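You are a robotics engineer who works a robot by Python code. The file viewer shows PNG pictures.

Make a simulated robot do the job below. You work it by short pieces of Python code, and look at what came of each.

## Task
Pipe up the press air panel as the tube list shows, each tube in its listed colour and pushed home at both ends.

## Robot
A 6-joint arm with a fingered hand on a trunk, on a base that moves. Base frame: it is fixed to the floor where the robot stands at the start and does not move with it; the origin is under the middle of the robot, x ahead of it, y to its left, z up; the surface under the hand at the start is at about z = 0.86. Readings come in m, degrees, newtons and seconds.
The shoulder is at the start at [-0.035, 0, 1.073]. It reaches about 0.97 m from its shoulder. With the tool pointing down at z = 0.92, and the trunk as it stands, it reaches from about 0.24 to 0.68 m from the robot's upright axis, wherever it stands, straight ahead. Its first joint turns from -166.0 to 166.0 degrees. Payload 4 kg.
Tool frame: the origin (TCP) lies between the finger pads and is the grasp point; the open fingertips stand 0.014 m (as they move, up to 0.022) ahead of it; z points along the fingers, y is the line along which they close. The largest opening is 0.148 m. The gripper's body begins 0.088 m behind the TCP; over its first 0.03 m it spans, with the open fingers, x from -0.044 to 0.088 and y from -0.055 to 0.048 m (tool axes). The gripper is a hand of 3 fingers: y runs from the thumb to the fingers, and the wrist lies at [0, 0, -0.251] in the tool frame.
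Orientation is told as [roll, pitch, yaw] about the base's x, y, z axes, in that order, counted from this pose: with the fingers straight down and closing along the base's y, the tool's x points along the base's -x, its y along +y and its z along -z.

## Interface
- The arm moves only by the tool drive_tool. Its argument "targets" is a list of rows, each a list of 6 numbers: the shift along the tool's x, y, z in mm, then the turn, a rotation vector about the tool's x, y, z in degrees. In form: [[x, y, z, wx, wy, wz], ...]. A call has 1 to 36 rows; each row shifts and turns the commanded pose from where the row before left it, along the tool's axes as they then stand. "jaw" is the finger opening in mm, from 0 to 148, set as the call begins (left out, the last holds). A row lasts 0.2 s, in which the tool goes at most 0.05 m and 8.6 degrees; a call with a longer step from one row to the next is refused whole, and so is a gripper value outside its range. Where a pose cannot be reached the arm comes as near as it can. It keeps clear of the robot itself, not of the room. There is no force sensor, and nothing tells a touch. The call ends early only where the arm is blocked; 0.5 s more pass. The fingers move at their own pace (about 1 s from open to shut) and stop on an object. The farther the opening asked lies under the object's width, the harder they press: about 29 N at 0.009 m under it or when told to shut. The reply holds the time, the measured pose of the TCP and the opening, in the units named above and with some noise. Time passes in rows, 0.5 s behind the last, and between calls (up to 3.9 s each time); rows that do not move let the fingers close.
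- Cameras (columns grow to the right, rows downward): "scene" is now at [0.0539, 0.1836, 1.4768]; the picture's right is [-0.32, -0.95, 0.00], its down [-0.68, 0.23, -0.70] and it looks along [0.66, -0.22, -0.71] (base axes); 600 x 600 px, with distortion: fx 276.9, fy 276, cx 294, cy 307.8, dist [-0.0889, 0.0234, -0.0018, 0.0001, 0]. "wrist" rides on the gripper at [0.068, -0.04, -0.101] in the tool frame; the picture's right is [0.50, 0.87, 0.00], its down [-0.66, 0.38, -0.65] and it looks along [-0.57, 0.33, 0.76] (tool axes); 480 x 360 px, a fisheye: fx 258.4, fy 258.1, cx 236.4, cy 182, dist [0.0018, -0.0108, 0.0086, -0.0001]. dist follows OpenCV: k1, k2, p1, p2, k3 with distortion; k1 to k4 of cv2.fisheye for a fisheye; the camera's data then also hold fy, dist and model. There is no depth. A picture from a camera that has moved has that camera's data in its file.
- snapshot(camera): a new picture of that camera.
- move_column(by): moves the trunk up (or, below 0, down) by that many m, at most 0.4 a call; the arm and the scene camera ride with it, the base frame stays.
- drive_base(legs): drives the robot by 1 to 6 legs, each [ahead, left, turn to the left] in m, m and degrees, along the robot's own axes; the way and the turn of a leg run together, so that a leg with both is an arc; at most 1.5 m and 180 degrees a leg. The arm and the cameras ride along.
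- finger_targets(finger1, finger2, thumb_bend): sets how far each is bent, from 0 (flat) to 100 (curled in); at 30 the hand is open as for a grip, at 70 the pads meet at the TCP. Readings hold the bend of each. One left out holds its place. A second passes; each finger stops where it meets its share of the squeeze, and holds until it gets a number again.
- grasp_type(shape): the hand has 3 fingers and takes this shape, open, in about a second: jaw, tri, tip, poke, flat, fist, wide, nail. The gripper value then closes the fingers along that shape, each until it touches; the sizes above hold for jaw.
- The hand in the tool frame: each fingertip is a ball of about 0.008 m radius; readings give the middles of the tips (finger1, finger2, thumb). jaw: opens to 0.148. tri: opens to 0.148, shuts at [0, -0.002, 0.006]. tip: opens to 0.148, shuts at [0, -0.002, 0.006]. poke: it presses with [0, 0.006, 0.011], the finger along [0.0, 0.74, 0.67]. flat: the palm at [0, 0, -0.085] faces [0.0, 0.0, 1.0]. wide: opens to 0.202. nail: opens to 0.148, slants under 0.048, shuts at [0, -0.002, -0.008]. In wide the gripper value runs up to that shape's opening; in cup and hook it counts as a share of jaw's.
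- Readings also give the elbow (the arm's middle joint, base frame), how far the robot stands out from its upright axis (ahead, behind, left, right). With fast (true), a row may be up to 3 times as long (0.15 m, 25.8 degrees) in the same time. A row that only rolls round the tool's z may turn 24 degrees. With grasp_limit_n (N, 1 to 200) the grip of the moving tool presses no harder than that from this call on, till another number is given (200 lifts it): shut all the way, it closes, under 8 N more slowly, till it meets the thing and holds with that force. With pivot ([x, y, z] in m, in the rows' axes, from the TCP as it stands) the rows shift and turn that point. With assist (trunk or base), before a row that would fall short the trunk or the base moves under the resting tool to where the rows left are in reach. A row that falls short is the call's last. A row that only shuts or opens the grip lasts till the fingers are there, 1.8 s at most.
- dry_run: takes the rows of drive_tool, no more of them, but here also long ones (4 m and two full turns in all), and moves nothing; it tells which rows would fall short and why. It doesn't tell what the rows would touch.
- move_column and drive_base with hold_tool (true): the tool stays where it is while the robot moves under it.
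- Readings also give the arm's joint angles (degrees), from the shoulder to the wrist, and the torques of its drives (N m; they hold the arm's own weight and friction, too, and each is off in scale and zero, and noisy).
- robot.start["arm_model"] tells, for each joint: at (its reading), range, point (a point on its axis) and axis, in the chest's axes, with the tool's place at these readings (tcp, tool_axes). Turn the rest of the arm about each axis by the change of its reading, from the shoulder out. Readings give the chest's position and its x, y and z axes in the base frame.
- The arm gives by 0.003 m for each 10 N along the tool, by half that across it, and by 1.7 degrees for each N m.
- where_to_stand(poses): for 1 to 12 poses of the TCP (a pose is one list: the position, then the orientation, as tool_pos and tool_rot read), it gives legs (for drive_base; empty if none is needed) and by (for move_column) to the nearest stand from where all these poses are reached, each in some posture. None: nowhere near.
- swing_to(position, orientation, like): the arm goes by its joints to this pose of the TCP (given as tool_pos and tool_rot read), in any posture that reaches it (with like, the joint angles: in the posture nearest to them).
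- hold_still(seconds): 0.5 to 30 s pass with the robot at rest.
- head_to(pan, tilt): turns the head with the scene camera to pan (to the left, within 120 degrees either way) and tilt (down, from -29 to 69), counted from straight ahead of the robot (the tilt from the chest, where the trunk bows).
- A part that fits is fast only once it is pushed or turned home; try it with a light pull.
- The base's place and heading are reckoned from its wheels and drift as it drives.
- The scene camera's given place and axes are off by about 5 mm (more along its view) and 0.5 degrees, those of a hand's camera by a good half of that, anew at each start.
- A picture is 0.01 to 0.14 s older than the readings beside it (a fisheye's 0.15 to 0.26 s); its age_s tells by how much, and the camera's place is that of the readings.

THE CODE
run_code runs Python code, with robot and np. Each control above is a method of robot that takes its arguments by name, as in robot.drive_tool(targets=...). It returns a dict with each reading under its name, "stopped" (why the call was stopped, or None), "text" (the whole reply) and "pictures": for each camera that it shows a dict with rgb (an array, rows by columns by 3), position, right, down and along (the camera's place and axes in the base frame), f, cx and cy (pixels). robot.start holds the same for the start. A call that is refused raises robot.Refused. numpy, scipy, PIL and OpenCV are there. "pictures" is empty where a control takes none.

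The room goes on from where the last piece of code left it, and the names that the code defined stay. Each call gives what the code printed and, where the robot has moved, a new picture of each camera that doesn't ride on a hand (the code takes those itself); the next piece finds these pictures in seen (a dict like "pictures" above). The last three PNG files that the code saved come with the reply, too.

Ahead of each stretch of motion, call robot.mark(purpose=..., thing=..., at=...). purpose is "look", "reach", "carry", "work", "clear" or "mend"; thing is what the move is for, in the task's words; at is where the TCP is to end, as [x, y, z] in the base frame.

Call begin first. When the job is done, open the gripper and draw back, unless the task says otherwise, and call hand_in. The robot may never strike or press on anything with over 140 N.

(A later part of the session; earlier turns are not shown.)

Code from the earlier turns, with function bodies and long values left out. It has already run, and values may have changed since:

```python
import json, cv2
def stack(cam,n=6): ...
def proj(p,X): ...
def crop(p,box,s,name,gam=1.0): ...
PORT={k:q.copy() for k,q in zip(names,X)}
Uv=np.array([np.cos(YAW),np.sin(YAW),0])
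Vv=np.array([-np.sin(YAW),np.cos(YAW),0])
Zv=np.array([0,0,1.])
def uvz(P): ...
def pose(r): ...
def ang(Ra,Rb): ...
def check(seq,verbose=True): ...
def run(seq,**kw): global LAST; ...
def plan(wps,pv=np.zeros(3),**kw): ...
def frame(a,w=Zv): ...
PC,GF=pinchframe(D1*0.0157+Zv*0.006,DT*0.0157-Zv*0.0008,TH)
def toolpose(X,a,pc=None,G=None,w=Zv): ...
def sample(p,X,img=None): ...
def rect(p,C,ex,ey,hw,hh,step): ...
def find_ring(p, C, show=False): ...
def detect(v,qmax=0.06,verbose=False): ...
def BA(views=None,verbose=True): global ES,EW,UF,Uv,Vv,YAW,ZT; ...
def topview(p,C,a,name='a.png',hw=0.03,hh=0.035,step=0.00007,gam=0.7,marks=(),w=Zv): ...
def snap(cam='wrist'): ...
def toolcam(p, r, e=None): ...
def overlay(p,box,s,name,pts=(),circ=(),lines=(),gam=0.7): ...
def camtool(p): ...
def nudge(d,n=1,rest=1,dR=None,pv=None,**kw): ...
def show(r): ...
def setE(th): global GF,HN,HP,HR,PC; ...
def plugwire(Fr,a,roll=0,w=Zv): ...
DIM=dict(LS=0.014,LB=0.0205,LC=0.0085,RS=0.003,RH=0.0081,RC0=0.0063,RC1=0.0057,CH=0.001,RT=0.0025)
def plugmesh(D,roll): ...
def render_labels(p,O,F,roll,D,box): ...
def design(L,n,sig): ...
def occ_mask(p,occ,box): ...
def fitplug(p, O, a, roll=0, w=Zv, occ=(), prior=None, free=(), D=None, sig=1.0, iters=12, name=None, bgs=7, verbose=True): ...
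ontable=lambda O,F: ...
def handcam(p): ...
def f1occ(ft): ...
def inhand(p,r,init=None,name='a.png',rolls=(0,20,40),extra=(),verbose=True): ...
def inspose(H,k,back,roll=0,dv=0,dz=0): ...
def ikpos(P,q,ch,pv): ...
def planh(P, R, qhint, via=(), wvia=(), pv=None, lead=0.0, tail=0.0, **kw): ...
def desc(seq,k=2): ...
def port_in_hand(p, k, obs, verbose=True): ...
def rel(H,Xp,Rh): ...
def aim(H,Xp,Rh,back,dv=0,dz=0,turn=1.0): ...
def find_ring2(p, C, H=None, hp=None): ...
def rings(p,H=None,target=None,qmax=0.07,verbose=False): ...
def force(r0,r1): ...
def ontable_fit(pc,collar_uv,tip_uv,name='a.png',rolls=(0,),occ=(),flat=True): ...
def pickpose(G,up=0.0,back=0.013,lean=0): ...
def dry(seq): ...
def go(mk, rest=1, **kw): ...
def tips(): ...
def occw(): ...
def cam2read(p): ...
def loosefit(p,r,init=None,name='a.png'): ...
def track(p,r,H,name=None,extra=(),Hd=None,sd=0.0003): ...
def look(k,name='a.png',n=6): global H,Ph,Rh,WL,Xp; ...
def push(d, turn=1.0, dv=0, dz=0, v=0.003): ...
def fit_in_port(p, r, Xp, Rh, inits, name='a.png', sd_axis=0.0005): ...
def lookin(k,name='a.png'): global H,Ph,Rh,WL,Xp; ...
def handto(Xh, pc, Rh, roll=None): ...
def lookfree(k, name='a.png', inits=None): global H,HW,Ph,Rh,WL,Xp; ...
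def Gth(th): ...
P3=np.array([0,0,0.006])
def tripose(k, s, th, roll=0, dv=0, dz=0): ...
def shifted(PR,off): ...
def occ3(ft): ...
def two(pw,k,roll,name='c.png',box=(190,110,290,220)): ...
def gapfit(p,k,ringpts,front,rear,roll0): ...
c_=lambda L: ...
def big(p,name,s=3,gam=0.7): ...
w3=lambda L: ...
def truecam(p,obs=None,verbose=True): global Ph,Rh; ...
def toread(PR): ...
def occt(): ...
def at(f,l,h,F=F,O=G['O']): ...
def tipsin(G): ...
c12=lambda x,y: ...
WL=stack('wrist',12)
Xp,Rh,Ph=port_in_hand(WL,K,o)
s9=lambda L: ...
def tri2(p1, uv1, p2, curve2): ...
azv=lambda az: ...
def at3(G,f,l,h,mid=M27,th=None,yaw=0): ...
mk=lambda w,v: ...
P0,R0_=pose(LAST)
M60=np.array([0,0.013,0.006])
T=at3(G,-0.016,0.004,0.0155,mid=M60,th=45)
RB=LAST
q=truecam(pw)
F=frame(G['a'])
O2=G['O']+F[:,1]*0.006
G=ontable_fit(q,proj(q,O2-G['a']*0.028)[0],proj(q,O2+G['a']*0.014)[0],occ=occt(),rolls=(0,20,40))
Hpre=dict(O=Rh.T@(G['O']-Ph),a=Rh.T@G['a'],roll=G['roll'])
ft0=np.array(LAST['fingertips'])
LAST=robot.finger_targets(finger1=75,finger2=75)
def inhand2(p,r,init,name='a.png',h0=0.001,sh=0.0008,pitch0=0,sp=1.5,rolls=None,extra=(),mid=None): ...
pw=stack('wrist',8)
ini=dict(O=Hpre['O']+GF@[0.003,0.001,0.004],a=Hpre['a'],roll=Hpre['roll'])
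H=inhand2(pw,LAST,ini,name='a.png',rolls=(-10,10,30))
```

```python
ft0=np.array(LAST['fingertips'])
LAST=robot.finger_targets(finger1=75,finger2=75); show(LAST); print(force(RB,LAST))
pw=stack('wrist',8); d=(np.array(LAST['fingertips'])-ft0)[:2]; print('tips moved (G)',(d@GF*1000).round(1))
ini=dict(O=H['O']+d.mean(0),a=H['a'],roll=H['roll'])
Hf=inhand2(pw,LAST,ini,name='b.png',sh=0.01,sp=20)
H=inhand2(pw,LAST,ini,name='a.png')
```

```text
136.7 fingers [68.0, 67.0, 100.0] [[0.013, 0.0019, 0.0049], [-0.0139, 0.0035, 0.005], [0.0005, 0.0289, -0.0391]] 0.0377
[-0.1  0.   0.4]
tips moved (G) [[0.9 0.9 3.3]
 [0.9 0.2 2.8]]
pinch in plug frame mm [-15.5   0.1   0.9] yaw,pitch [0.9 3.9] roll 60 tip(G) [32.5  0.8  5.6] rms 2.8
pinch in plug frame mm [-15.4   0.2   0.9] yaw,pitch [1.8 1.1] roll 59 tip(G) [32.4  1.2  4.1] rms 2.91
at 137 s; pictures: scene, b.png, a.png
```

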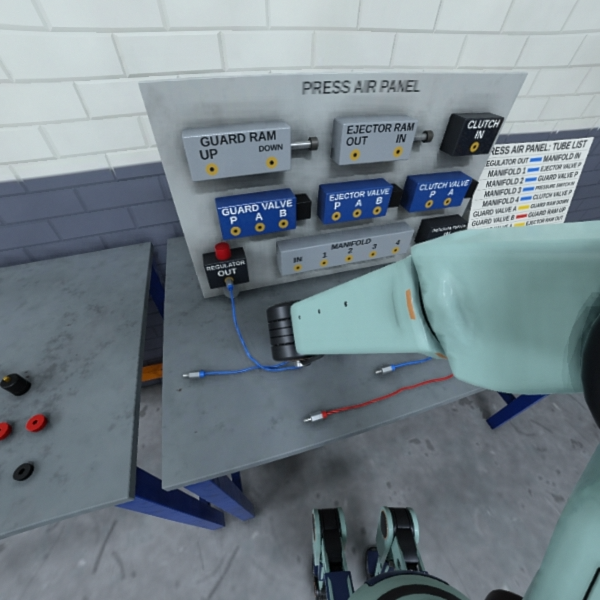

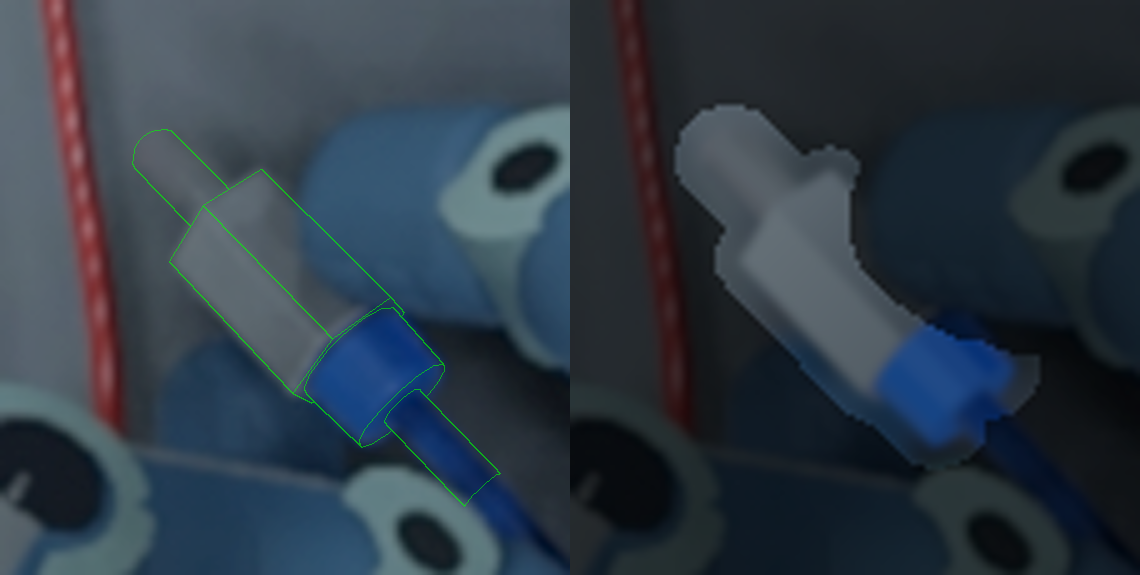

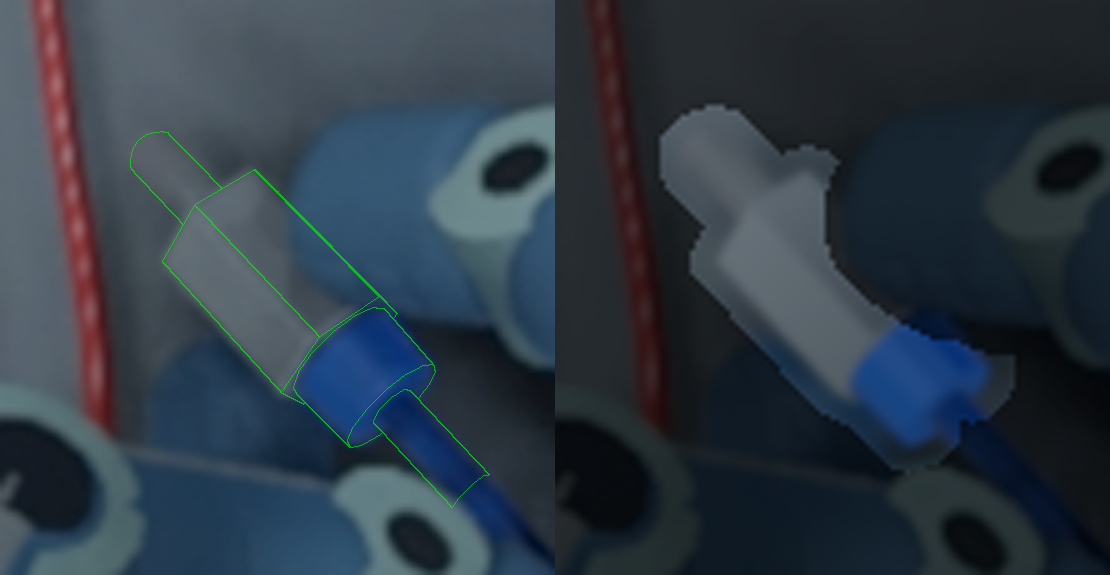

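```python
H=H0=inhand2(pw,LAST,H,name=None,pitch0=3)
K='MIN'; ROLL=-17
P,R=inspose(H,K,0.014,ROLL); P0,R0_=pose(LAST); c0=P0+R0_@PC; c1=P+R@PC
mk=lambda w,v: planh(P,R,np.array([-26,7,104,108,-22,63.]),via=[c0+Zv*0.03+Uv*0.005,c1-Uv*0.05-Vv*0.008-Zv*0.005,c1-Uv*0.022],lead=0.1,tail=0.18,w=w,v=v*0.8)
robot.mark(purpose='carry',thing='blue tube plug to MANIFOLD IN',at=P.tolist())
go(mk,rest=2); show(LAST); RB=LAST
pw=stack('wrist',10); big(pw,'w.png'); Hf=inhand2(pw,LAST,H,name='b.png',sh=0.01,sp=20); H=inhand2(pw,LAST,H,pitch0=3)
o=rings(pw,H,K); Xp,Rh,Ph=port_in_hand(pw,K,o); rel(H,Xp,Rh)
```

```text
pinch in plug frame mm [-15.5   0.1   1. ] yaw,pitch [0.9 3.4] roll 59 tip(G) [32.5  0.8  5.2] rms 2.79
rows 10 ok True ikerr 0.0 qend [-29.   6. 109. 113. -28.  58.] min [-33.   1. 109. 103. -47.  58.] max [-29.   8. 122. 113. -28. 123.] step [ 1.  2.  3.  2.  3. 10.] zmin 0.865 umax 0.5802
t 139.4 err mm [-0.1  0.1  1.4] deg 0.23 q [-29.1, 5.9, 0.0, 109.2, 113.5, -28.0, 57.9]
139.4 fingers [68.0, 67.0, 100.0] [[0.0134, 0.0033, 0.0041], [-0.0139, 0.0035, 0.005], [0.0002, 0.0292, -0.0381]] 0.0371
pinch in plug frame mm [-15.9   0.    1. ] yaw,pitch [1.1 2.7] roll 55 tip(G) [32.2  0.8  4.7] rms 3.87
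pinch in plug frame mm [-15.9   0.1   0.9] yaw,pitch [1.  2.9] roll 55 tip(G) [32.1  0.6  4.9] rms 3.86
  MIN [-2.   1.6] q 0.031 r 9.48 True
rings ['MIN', 'M1'] cam shift uvz mm [-0.3  1.7 -1. ] res px [ 0.03  0.   -0.04  0.03]
tip-port uvz mm [-15.8   0.3   0.3] yaw,pitch [-0.2 -0.4]
at 139 s; pictures: scene, w.png, b.png, a.png
```

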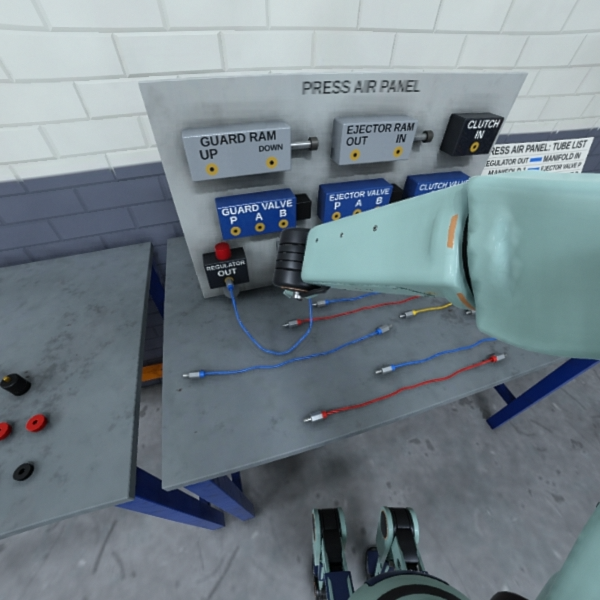

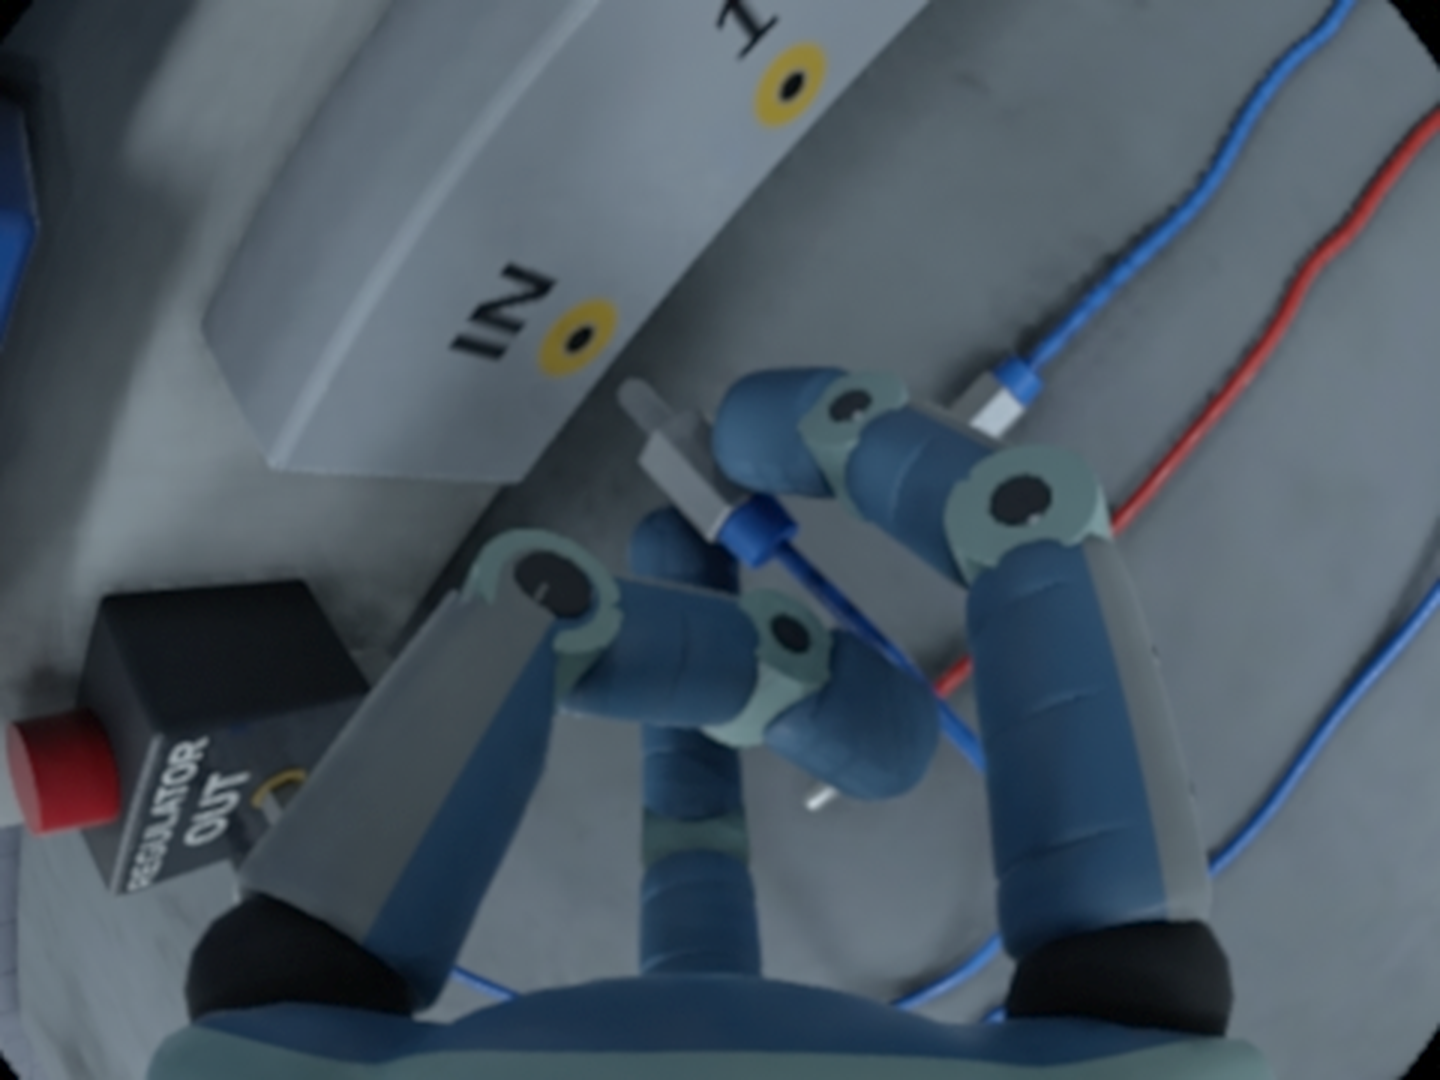

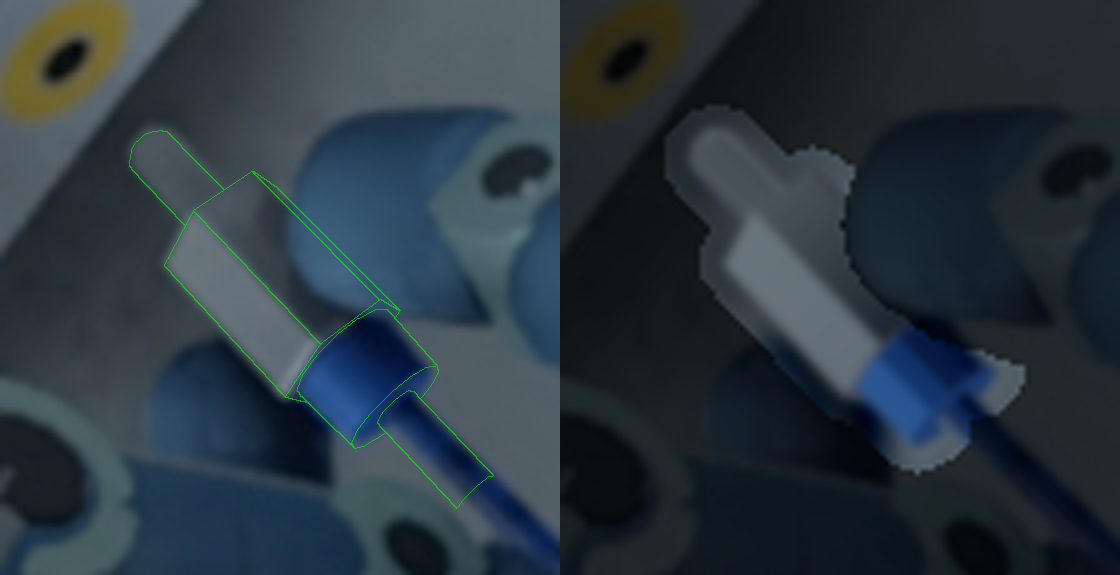

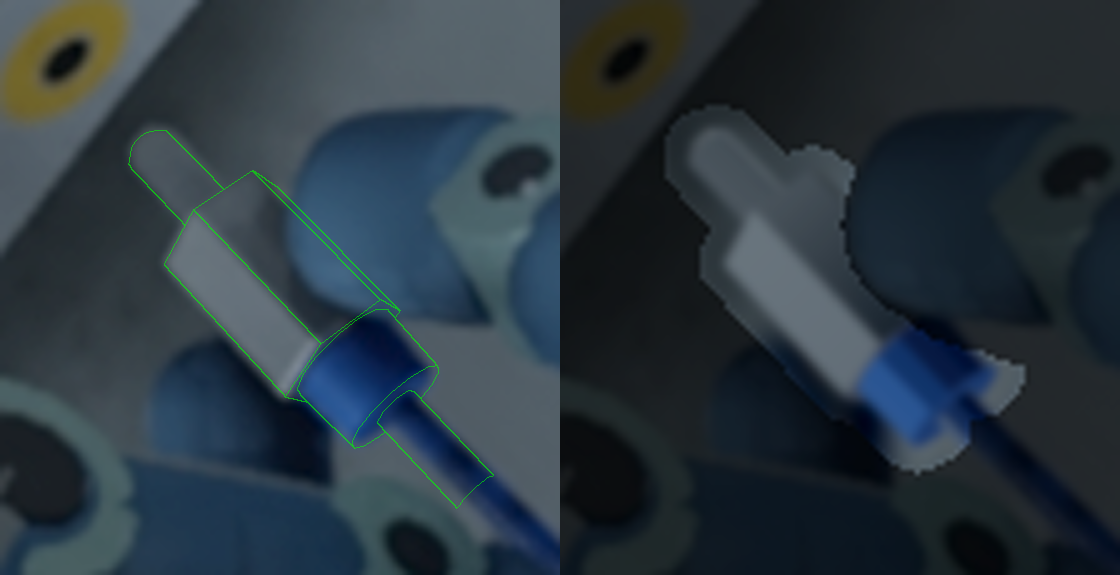

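```python
H0=H
robot.mark(purpose='work',thing='blue tube plug into MANIFOLD IN',at=aim(H,Xp,Rh,-0.009)[0].tolist())
seq=[aim(H,Xp,Rh,0.009,turn=0),aim(H,Xp,Rh,0.003,turn=0)]; run(seq+[seq[-1]]*2); print(force(RB,LAST))
def look2(k,name='a.png',n=8):
    global Xp,Rh,Ph,WL
    WL=stack('wrist',n); o=rings(WL,H,k); Xp,Rh,Ph=port_in_hand(WL,k,o); e=rel(H,Xp,Rh)
    overlay(handcam(WL),(190,105,290,200),9,name,lines=plugwire(H['O'],H['a'],H['roll'],GF[:,2])+[[Xp+Rh.T@(0.0095*(np.cos(t)*Vv+np.sin(t)*Zv)) for t in np.linspace(0,6.283,30)]],gam=0.55)
    print('tips',LAST['fingertips'][:2]); return e
e=look2(K)
```

```text
t 140.4 err mm [0.4 0.8 0.5] deg 0.0 q [-28.9, 7.5, 0.0, 106.8, 114.9, -28.1, 56.2]
[-2.5  0.7  1.8]
  MIN [-1.  1.] q 0.043 r 9.54 True
rings ['MIN', 'M1'] cam shift uvz mm [ 0.3  1.  -1.4] res px [ 0.04 -0.01 -0.05  0.02]
tip-port uvz mm [-2.6  0.3  0.4] yaw,pitch [-0.3 -0.3]
tips [[0.0134, 0.0033, 0.0041], [-0.0139, 0.0035, 0.005]]
at 140 s; pictures: scene, a.png
```

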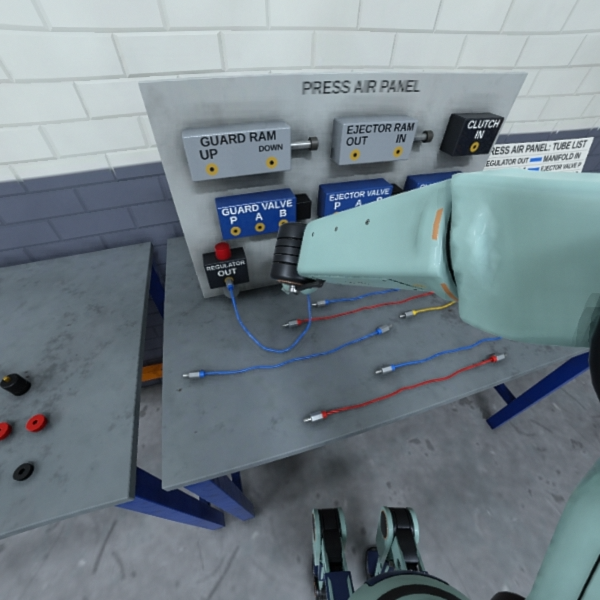

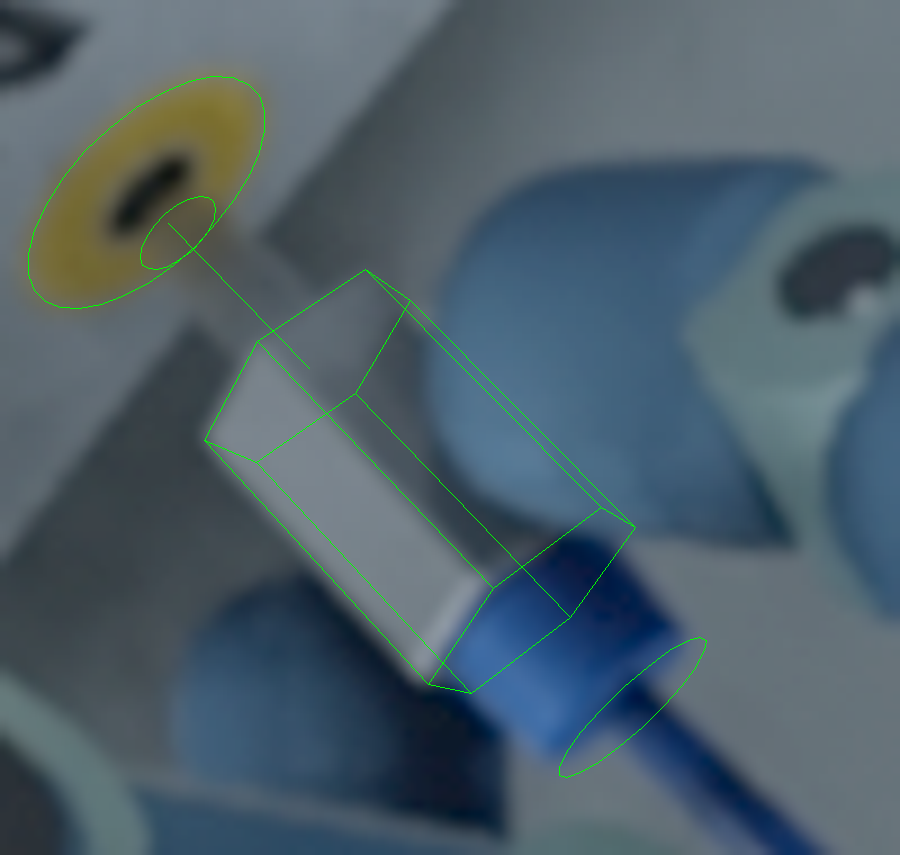

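```python
RB=LAST; T=aim(H,Xp,Rh,-0.003,turn=0); run([T]*3); print(force(RB,LAST)); e=look2(K)
```

```text
t 141.2 err mm [0.4 1.1 1. ] deg 0.0 q [-28.6, 8.2, 0.0, 105.7, 115.9, -28.1, 55.0]
[ 0.8 -0.9  0.6]
  MIN [-1.1  1.3] q 0.045 r 9.4 True
rings ['MIN', 'M1'] cam shift uvz mm [-0.   0.9 -1. ] res px [ 0.07  0.02 -0.07 -0.01]
tip-port uvz mm [ 3.  -0.1  0.4] yaw,pitch [-0.1 -0.4]
tips [[0.0134, 0.0033, 0.0041], [-0.0149, 0.0028, 0.0058]]
at 141 s; pictures: scene, a.png
```

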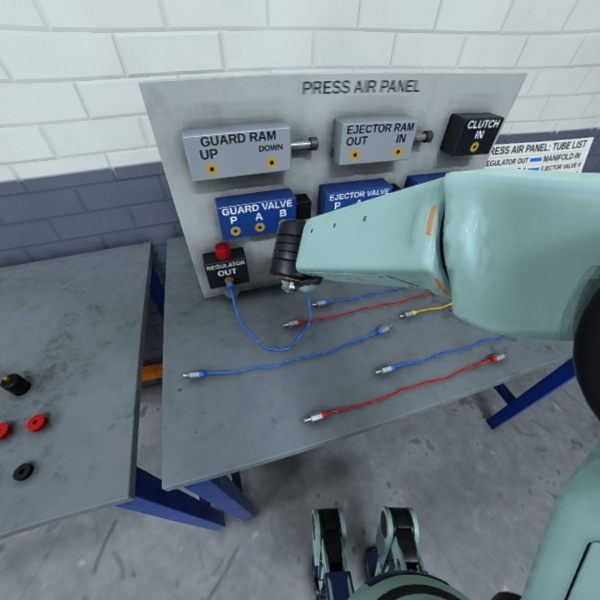

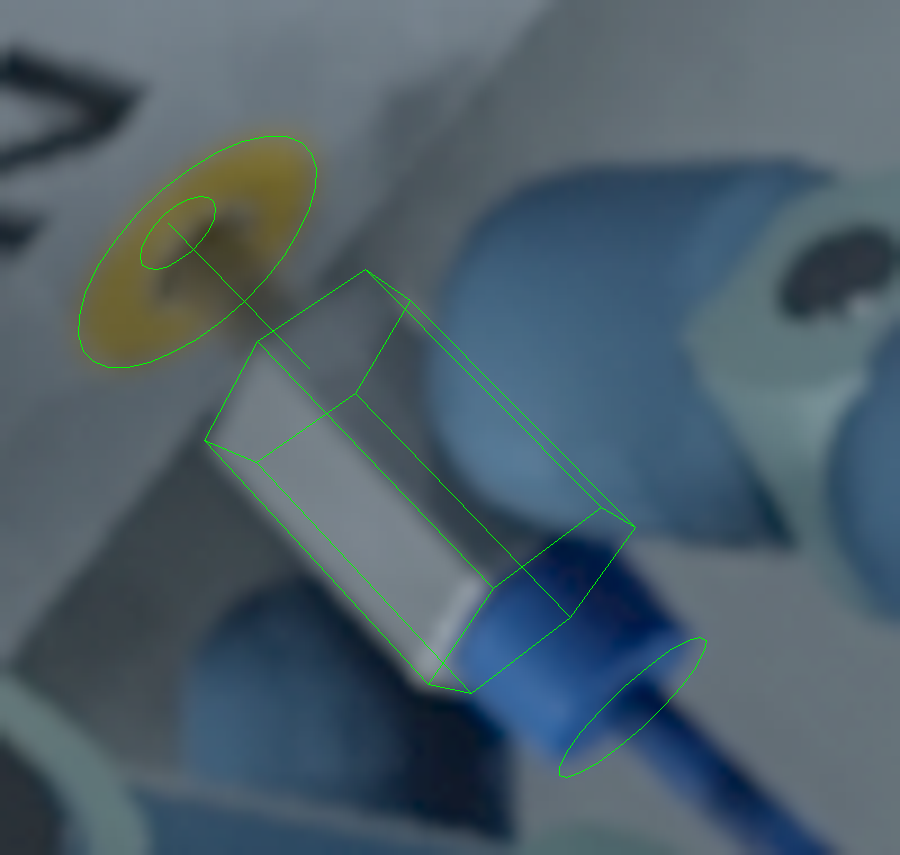

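```python
nudge(Uv*0.003,1,2); print(force(RB,LAST)); e=look2(K)
```

```text
t 141.8 err mm [-2.3 -2.  -0.5] deg 0.0 q [-28.5, 8.5, 0.0, 105.1, 116.2, -28.1, 54.6]
[ 3.2 -1.   0.4]
  MIN [ 0.5 -1.9] q 0.062 r 9.03 True
rings ['MIN', 'M1'] cam shift uvz mm [ 1.1  0.4 -0.8] res px [-0.16 -0.22  0.11  0.21]
tip-port uvz mm [5.4 0.1 0.9] yaw,pitch [-0.7 -0.4]
tips [[0.0118, 0.0036, 0.0051], [-0.0146, 0.0039, 0.0058]]
at 142 s; pictures: scene, a.png
```

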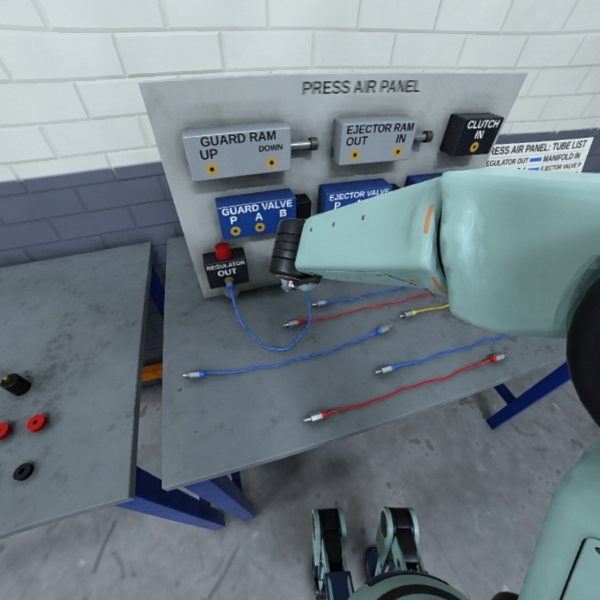

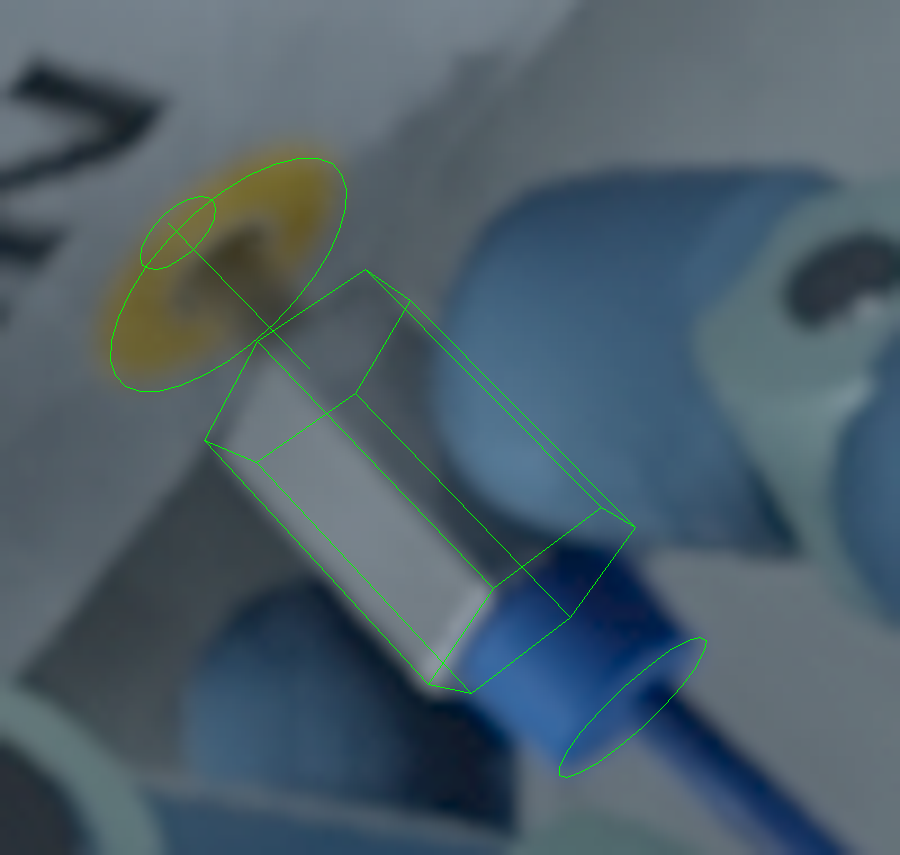

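```python
W_a=WL
nudge(Uv*0.001-Zv*0.0012-Vv*0.0006,1,2); print(force(RB,LAST)); e=look2(K)
```

```text
t 142.5 err mm [-0.3 -0.1 -1.1] deg 0.0 q [-28.5, 8.7, 0.0, 105.1, 115.9, -28.0, 54.9]
[ 2.1 -0.7  0.5]
rings ['M1'] cam shift uvz mm [-0.4  2.5 -0.4] res px [-0.02  0.03]
tip-port uvz mm [ 5.6 -0.4 -0.2] yaw,pitch [-0.2 -0.3]
tips [[0.0118, 0.0036, 0.0051], [-0.0146, 0.0039, 0.0058]]
at 143 s; pictures: scene, a.png
```

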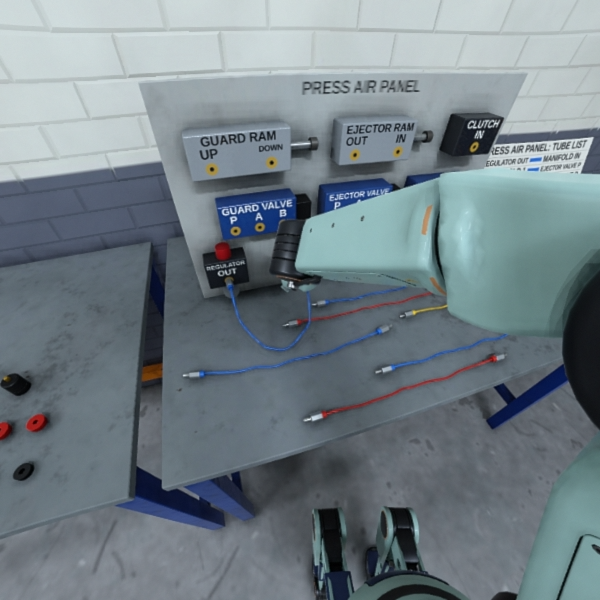

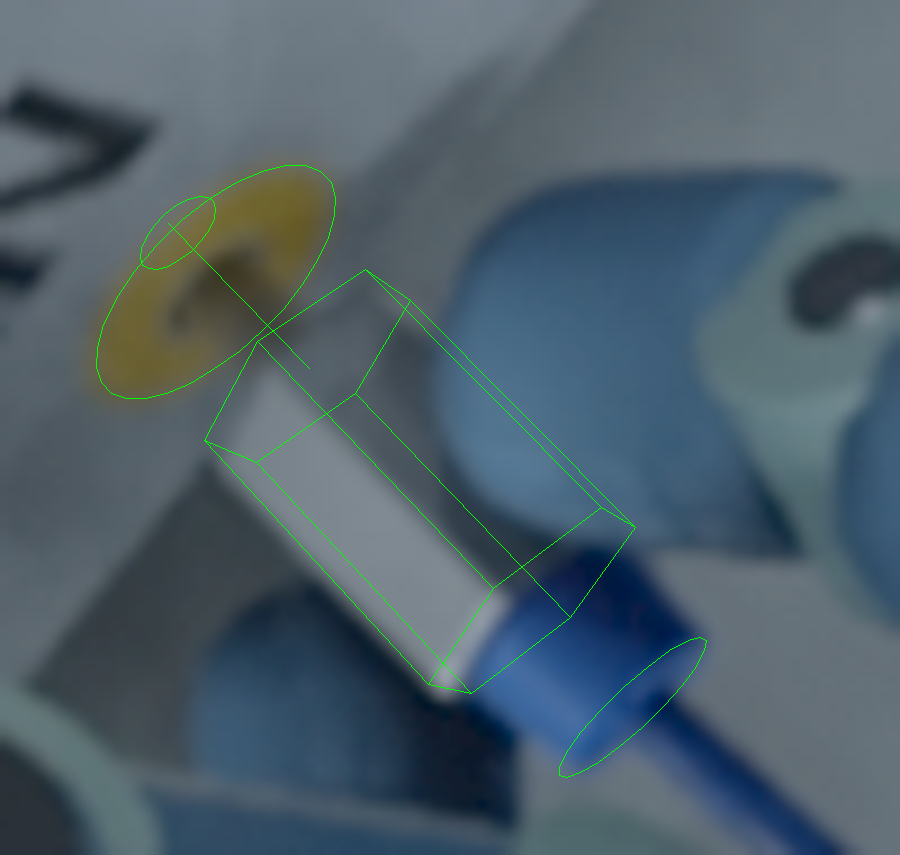

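```python
W_b=stack('wrist',24); crop(W_b,(195,118,240,158),22,'a.png',0.5)
for nm,W_ in (('a',W_a),('b',W_b)):
    ex=[(Xp+Rh.T@Uv*s,0.006) for s in np.arange(0.0,0.012,0.002)]
    f=inhand2(W_,LAST,H0,name='b.png',sh=0.003,sp=10,pitch0=3,extra=ex)
    print(nm,'body centre moved (G)',(GF.T@(f['O']-f['a']*0.014-H0['O']+H0['a']*0.014)*1000).round(1)); rel(f,Xp,Rh)
```

```text
pinch in plug frame mm [-15.3  -0.1   2.2] yaw,pitch [1.3 2.5] roll 54 tip(G) [31.9  2.2  2.5] rms 3.98
a body centre moved (G) [-0.2  1.4 -2.3]
tip-port uvz mm [ 5.3  0.4 -3. ] yaw,pitch [-0.  -0.8]
pinch in plug frame mm [-14.7  -0.3   2.5] yaw,pitch [1.7 5.5] roll 54 tip(G) [31.5  2.6  3.7] rms 3.78
b body centre moved (G) [-0.6  1.6 -2.5]
tip-port uvz mm [ 4.9  1.1 -2. ] yaw,pitch [1.2 2. ]
at 143 s; pictures: a.png, b.png
```

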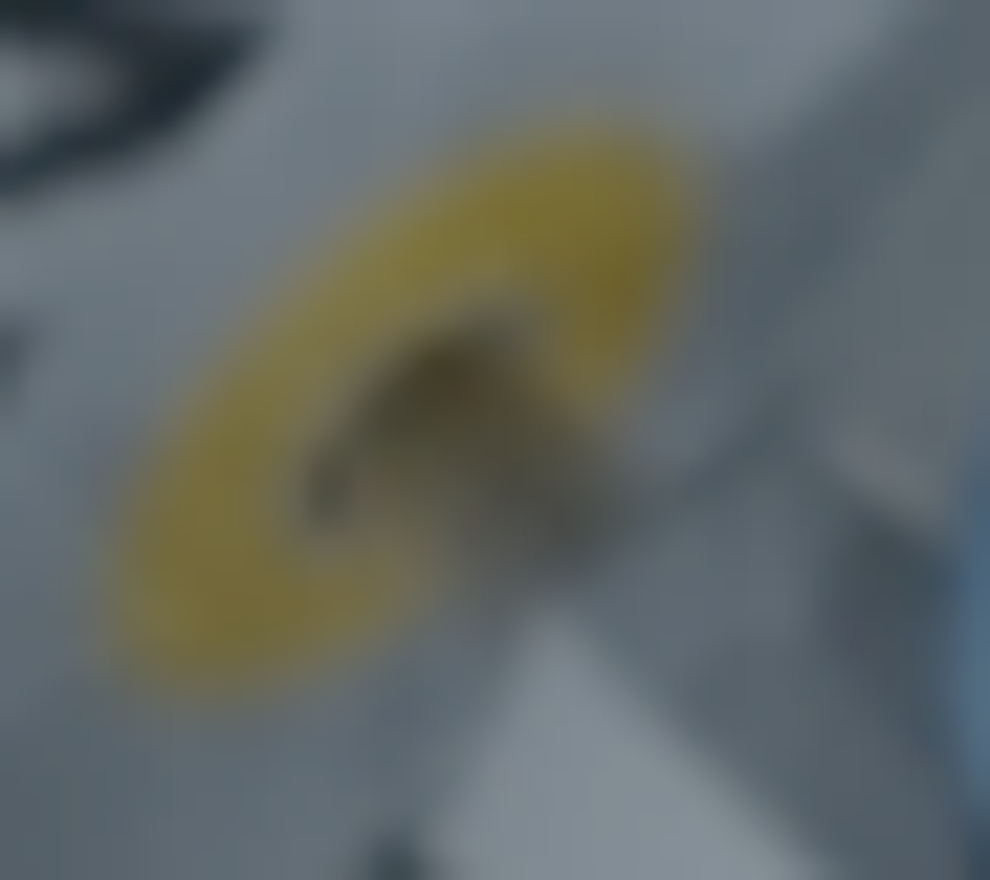

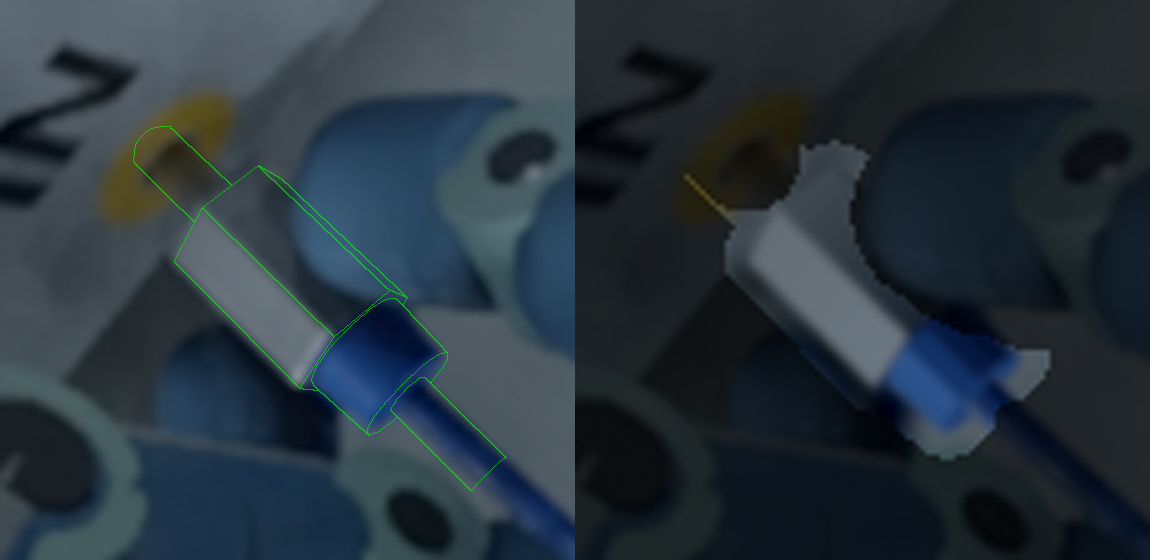

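```python
def shift2(W0,W1,mask,mode=cv2.MOTION_EUCLIDEAN,init=(0,0)):
    def g(W):
        I=W['rgb'].astype(np.float32); return cv2.GaussianBlur(I[...,2]*1.0-0.3*I[...,0],(0,0),0.6)
    M=np.array([[1,0,init[0]],[0,1,init[1]]],np.float32)
    cc,M=cv2.findTransformECC(g(W0),g(W1),M,mode,(3,100,1e-6),mask.astype(np.uint8),1); return cc,M
def plugmask(H_):
    hq=handcam(WL); m=np.zeros((360,480),np.uint8); L=plugwire(H_['O']-H_['a']*0.0,H_['a'],H_['roll'],GF[:,2]); pts=proj(hq,np.concatenate([np.array(L[0]),np.array(L[1]),np.array(L[-1])]))
    cv2.fillConvexPoly(m,cv2.convexHull(pts.round().astype(np.int32)),1); m=cv2.dilate(m,np.ones((3,3),np.uint8))
    return (m>0)&~occ_mask(hq,f1occ(LAST['fingertips']),[0,0,480,360])
MK=plugmask(H0); WREF=pw
def slip(W1):
    cc,M=shift2(WREF,W1,MK); hq=handcam(W1); out=[]
    for s in (0.0,0.028):
        X=H0['O']-H0['a']*s; uv=proj(hq,X)[0]; d=M@np.r_[uv,1]-uv
        J=np.c_[(proj(hq,X+H0['a']*1e-3)[0]-uv),(proj(hq,X+GF[:,1]*1e-3)[0]-uv)]; out.append(np.linalg.solve(J,d))
    print('in-hand shift (fwd,left) mm: front',out[0].round(1),'rear',out[1].round(1),'cc',round(cc,3)); return out
slip(W_a); slip(W_b)
nudge(Uv*0.002+Zv*0.0008+Vv*0.0005,1,2); print(force(RB,LAST)); e=look2(K); slip(WL)
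```

```text
in-hand shift (fwd,left) mm: front [-1.3 -0. ] rear [-1.1 -0.1] cc 0.963
in-hand shift (fwd,left) mm: front [-1.8  0.6] rear [-1.7 -0.7] cc 0.962
t 143.4 err mm [0.5 1.3 0.6] deg 0.0 q [-28.5, 9.0, 0.0, 104.7, 116.2, -28.1, 54.5]
[ 2.6 -0.4 -0. ]
rings ['M1'] cam shift uvz mm [-0.9  2.  -0.5] res px [-0.01  0.03]
tip-port uvz mm [ 7.6 -0.   1.2] yaw,pitch [-0.2 -0.2]
tips [[0.0118, 0.0036, 0.0051], [-0.0146, 0.0039, 0.0058]]
in-hand shift (fwd,left) mm: front [-1.8  0.4] rear [-1.7 -0.6] cc 0.944
at 143 s; pictures: scene, a.png
```

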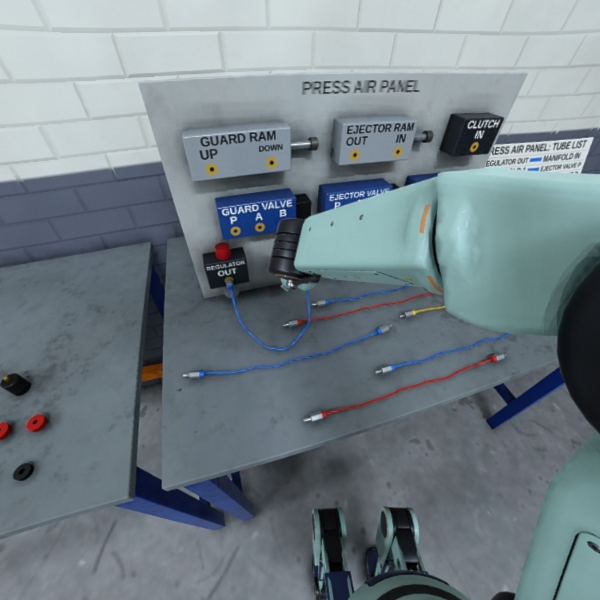

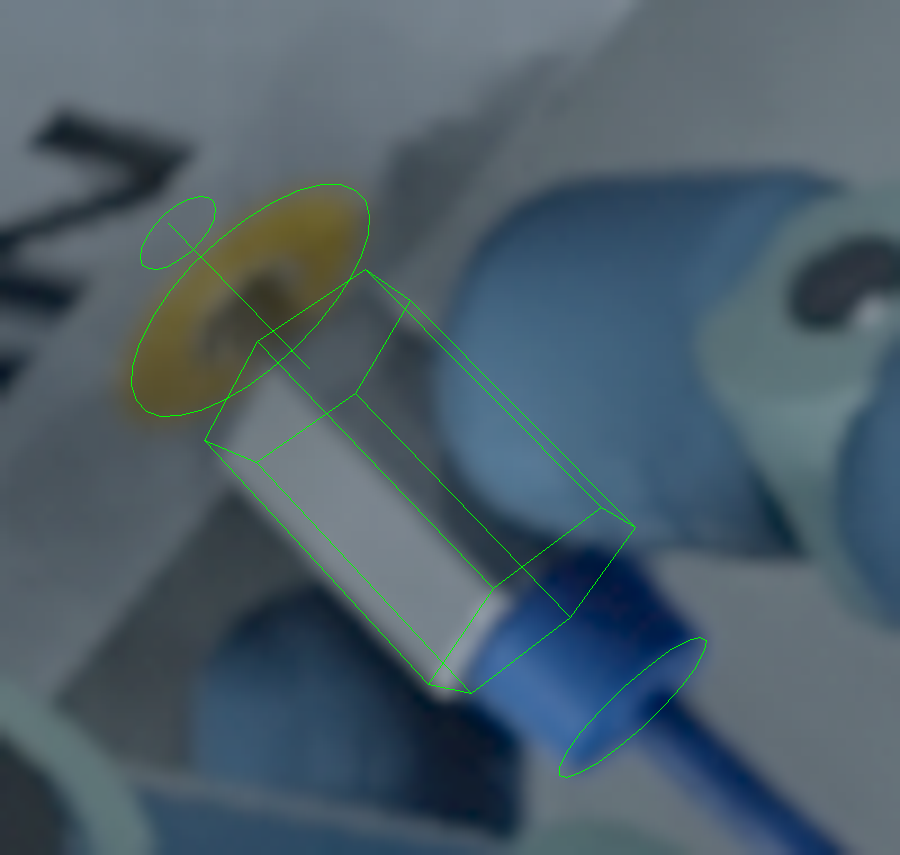

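```python
nudge(Uv*0.0032,2,2); print(force(RB,LAST)); e=look2(K); slip(WL)
```

```text
t 144.4 err mm [-0.4 -2.   0.2] deg 0.0 q [-28.4, 9.3, 0.0, 104.1, 116.8, -28.1, 53.8]
[ 5.1 -1.2 -0.3]
rings ['M1'] cam shift uvz mm [-0.4  1.4 -0.4] res px [-0.01  0.03]
tip-port uvz mm [10.3 -0.4  0.9] yaw,pitch [-0.2 -0.4]
tips [[0.0119, 0.0039, 0.0041], [-0.0142, 0.0059, 0.005]]
in-hand shift (fwd,left) mm: front [-2.8  0.4] rear [-2.6 -0.7] cc 0.933
at 144 s; pictures: scene, a.png
```

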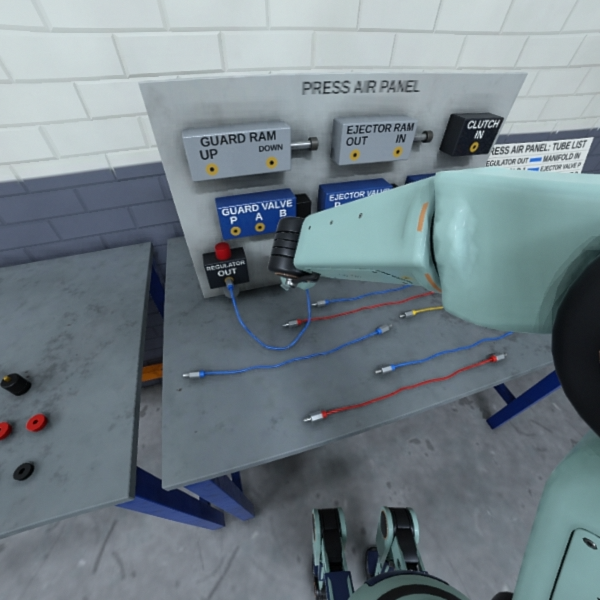

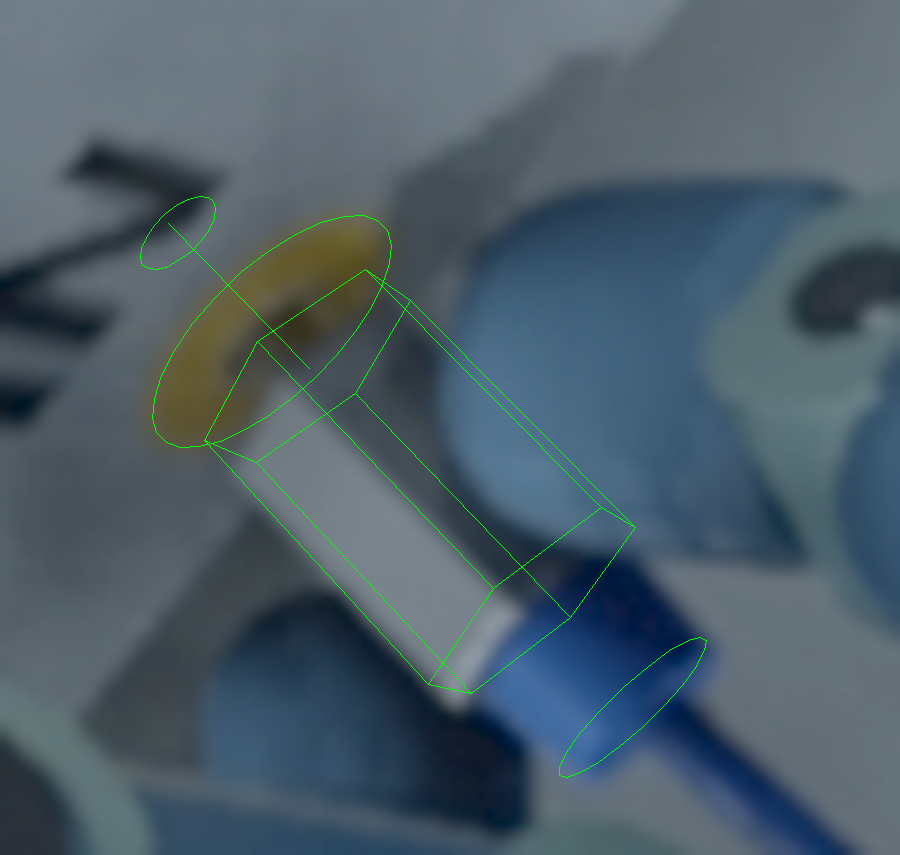

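```python
nudge(Uv*0.0015,1,0); print(force(RB,LAST))
LAST=robot.finger_targets(finger1=60,finger2=60); show(LAST)
e=look2(K); slip(WL)
Xw=Ph+Rh@Xp; print('port true-vs-model',(uvz(Xw-PORT[K])*1000).round(1))
P0,R0_=pose(LAST); upv=Zv*np.cos(np.radians(ROLL))-Vv*np.sin(np.radians(ROLL))
T1=toread(shifted(tripose(K,0.040,55,ROLL),upv*0.006)); T2=toread(tripose(K,0.034,68,ROLL)); T3=toread(tripose(K,0.0205,72,ROLL))
seq=plan([(P0-Uv*0.012+upv*0.005,R0_),T1,T2,T3],P3,w=7,v=0.012,ramp=1); desc(seq,1); check(seq); print(dry(seq))
```

```text
t 144.8 err mm [-1.7  0.6  0.1] deg 0.2 q [-28.4, 9.4, 0.0, 103.9, 117.1, -28.3, 53.5]
[ 5.4 -0.7  0.7]
146.1 fingers [60.0, 60.0, 100.0] [[0.0231, 0.0132, 0.0056], [-0.0234, 0.0134, 0.0061], [0.0002, 0.0279, -0.039]] 0.038
  MIN [-0.5 -0.9] q 0.043 r 8.83 True
rings ['MIN', 'M1'] cam shift uvz mm [ 0.9  1.3 -1.6] res px [-0.15 -0.18  0.11  0.2 ]
tip-port uvz mm [15.6 -1.1 -1. ] yaw,pitch [-1.  -0.5]
tips [[0.0231, 0.0132, 0.0056], [-0.0234, 0.0134, 0.0061]]
Traceback (most recent call last):
  File "code135", line 3, in <module>
    e=look2(K); slip(WL)
                ~~~~^^^^
  File "code133", line 12, in slip
    cc,M=shift2(WREF,W1,MK); hq=handcam(W1); out=[]
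         ~~~~~~^^^^^^^^^^^^
  File "code133", line 5, in shift2
    cc,M=cv2.findTransformECC(g(W0),g(W1),M,mode,(3,100,1e-6),mask.astype(np.uint8),1); return cc,M
         ~~~~~~~~~~~~~~~~~~~~^^^^^^^^^^^^^^^^^^^^^^^^^^^^^^^^^^^^^^^^^^^^^^^^^^^^^^^^^
cv2.error: OpenCV(4.12.0) /io/opencv/modules/video/src/ecc.cpp:589: error: (-7:Iterations do not converge) The algorithm stopped before its convergence. The correlation is going to be minimized. Images may be uncorrelated or non-overlapped in function 'findTransformECC'
at 146 s; pictures: scene, a.png
```

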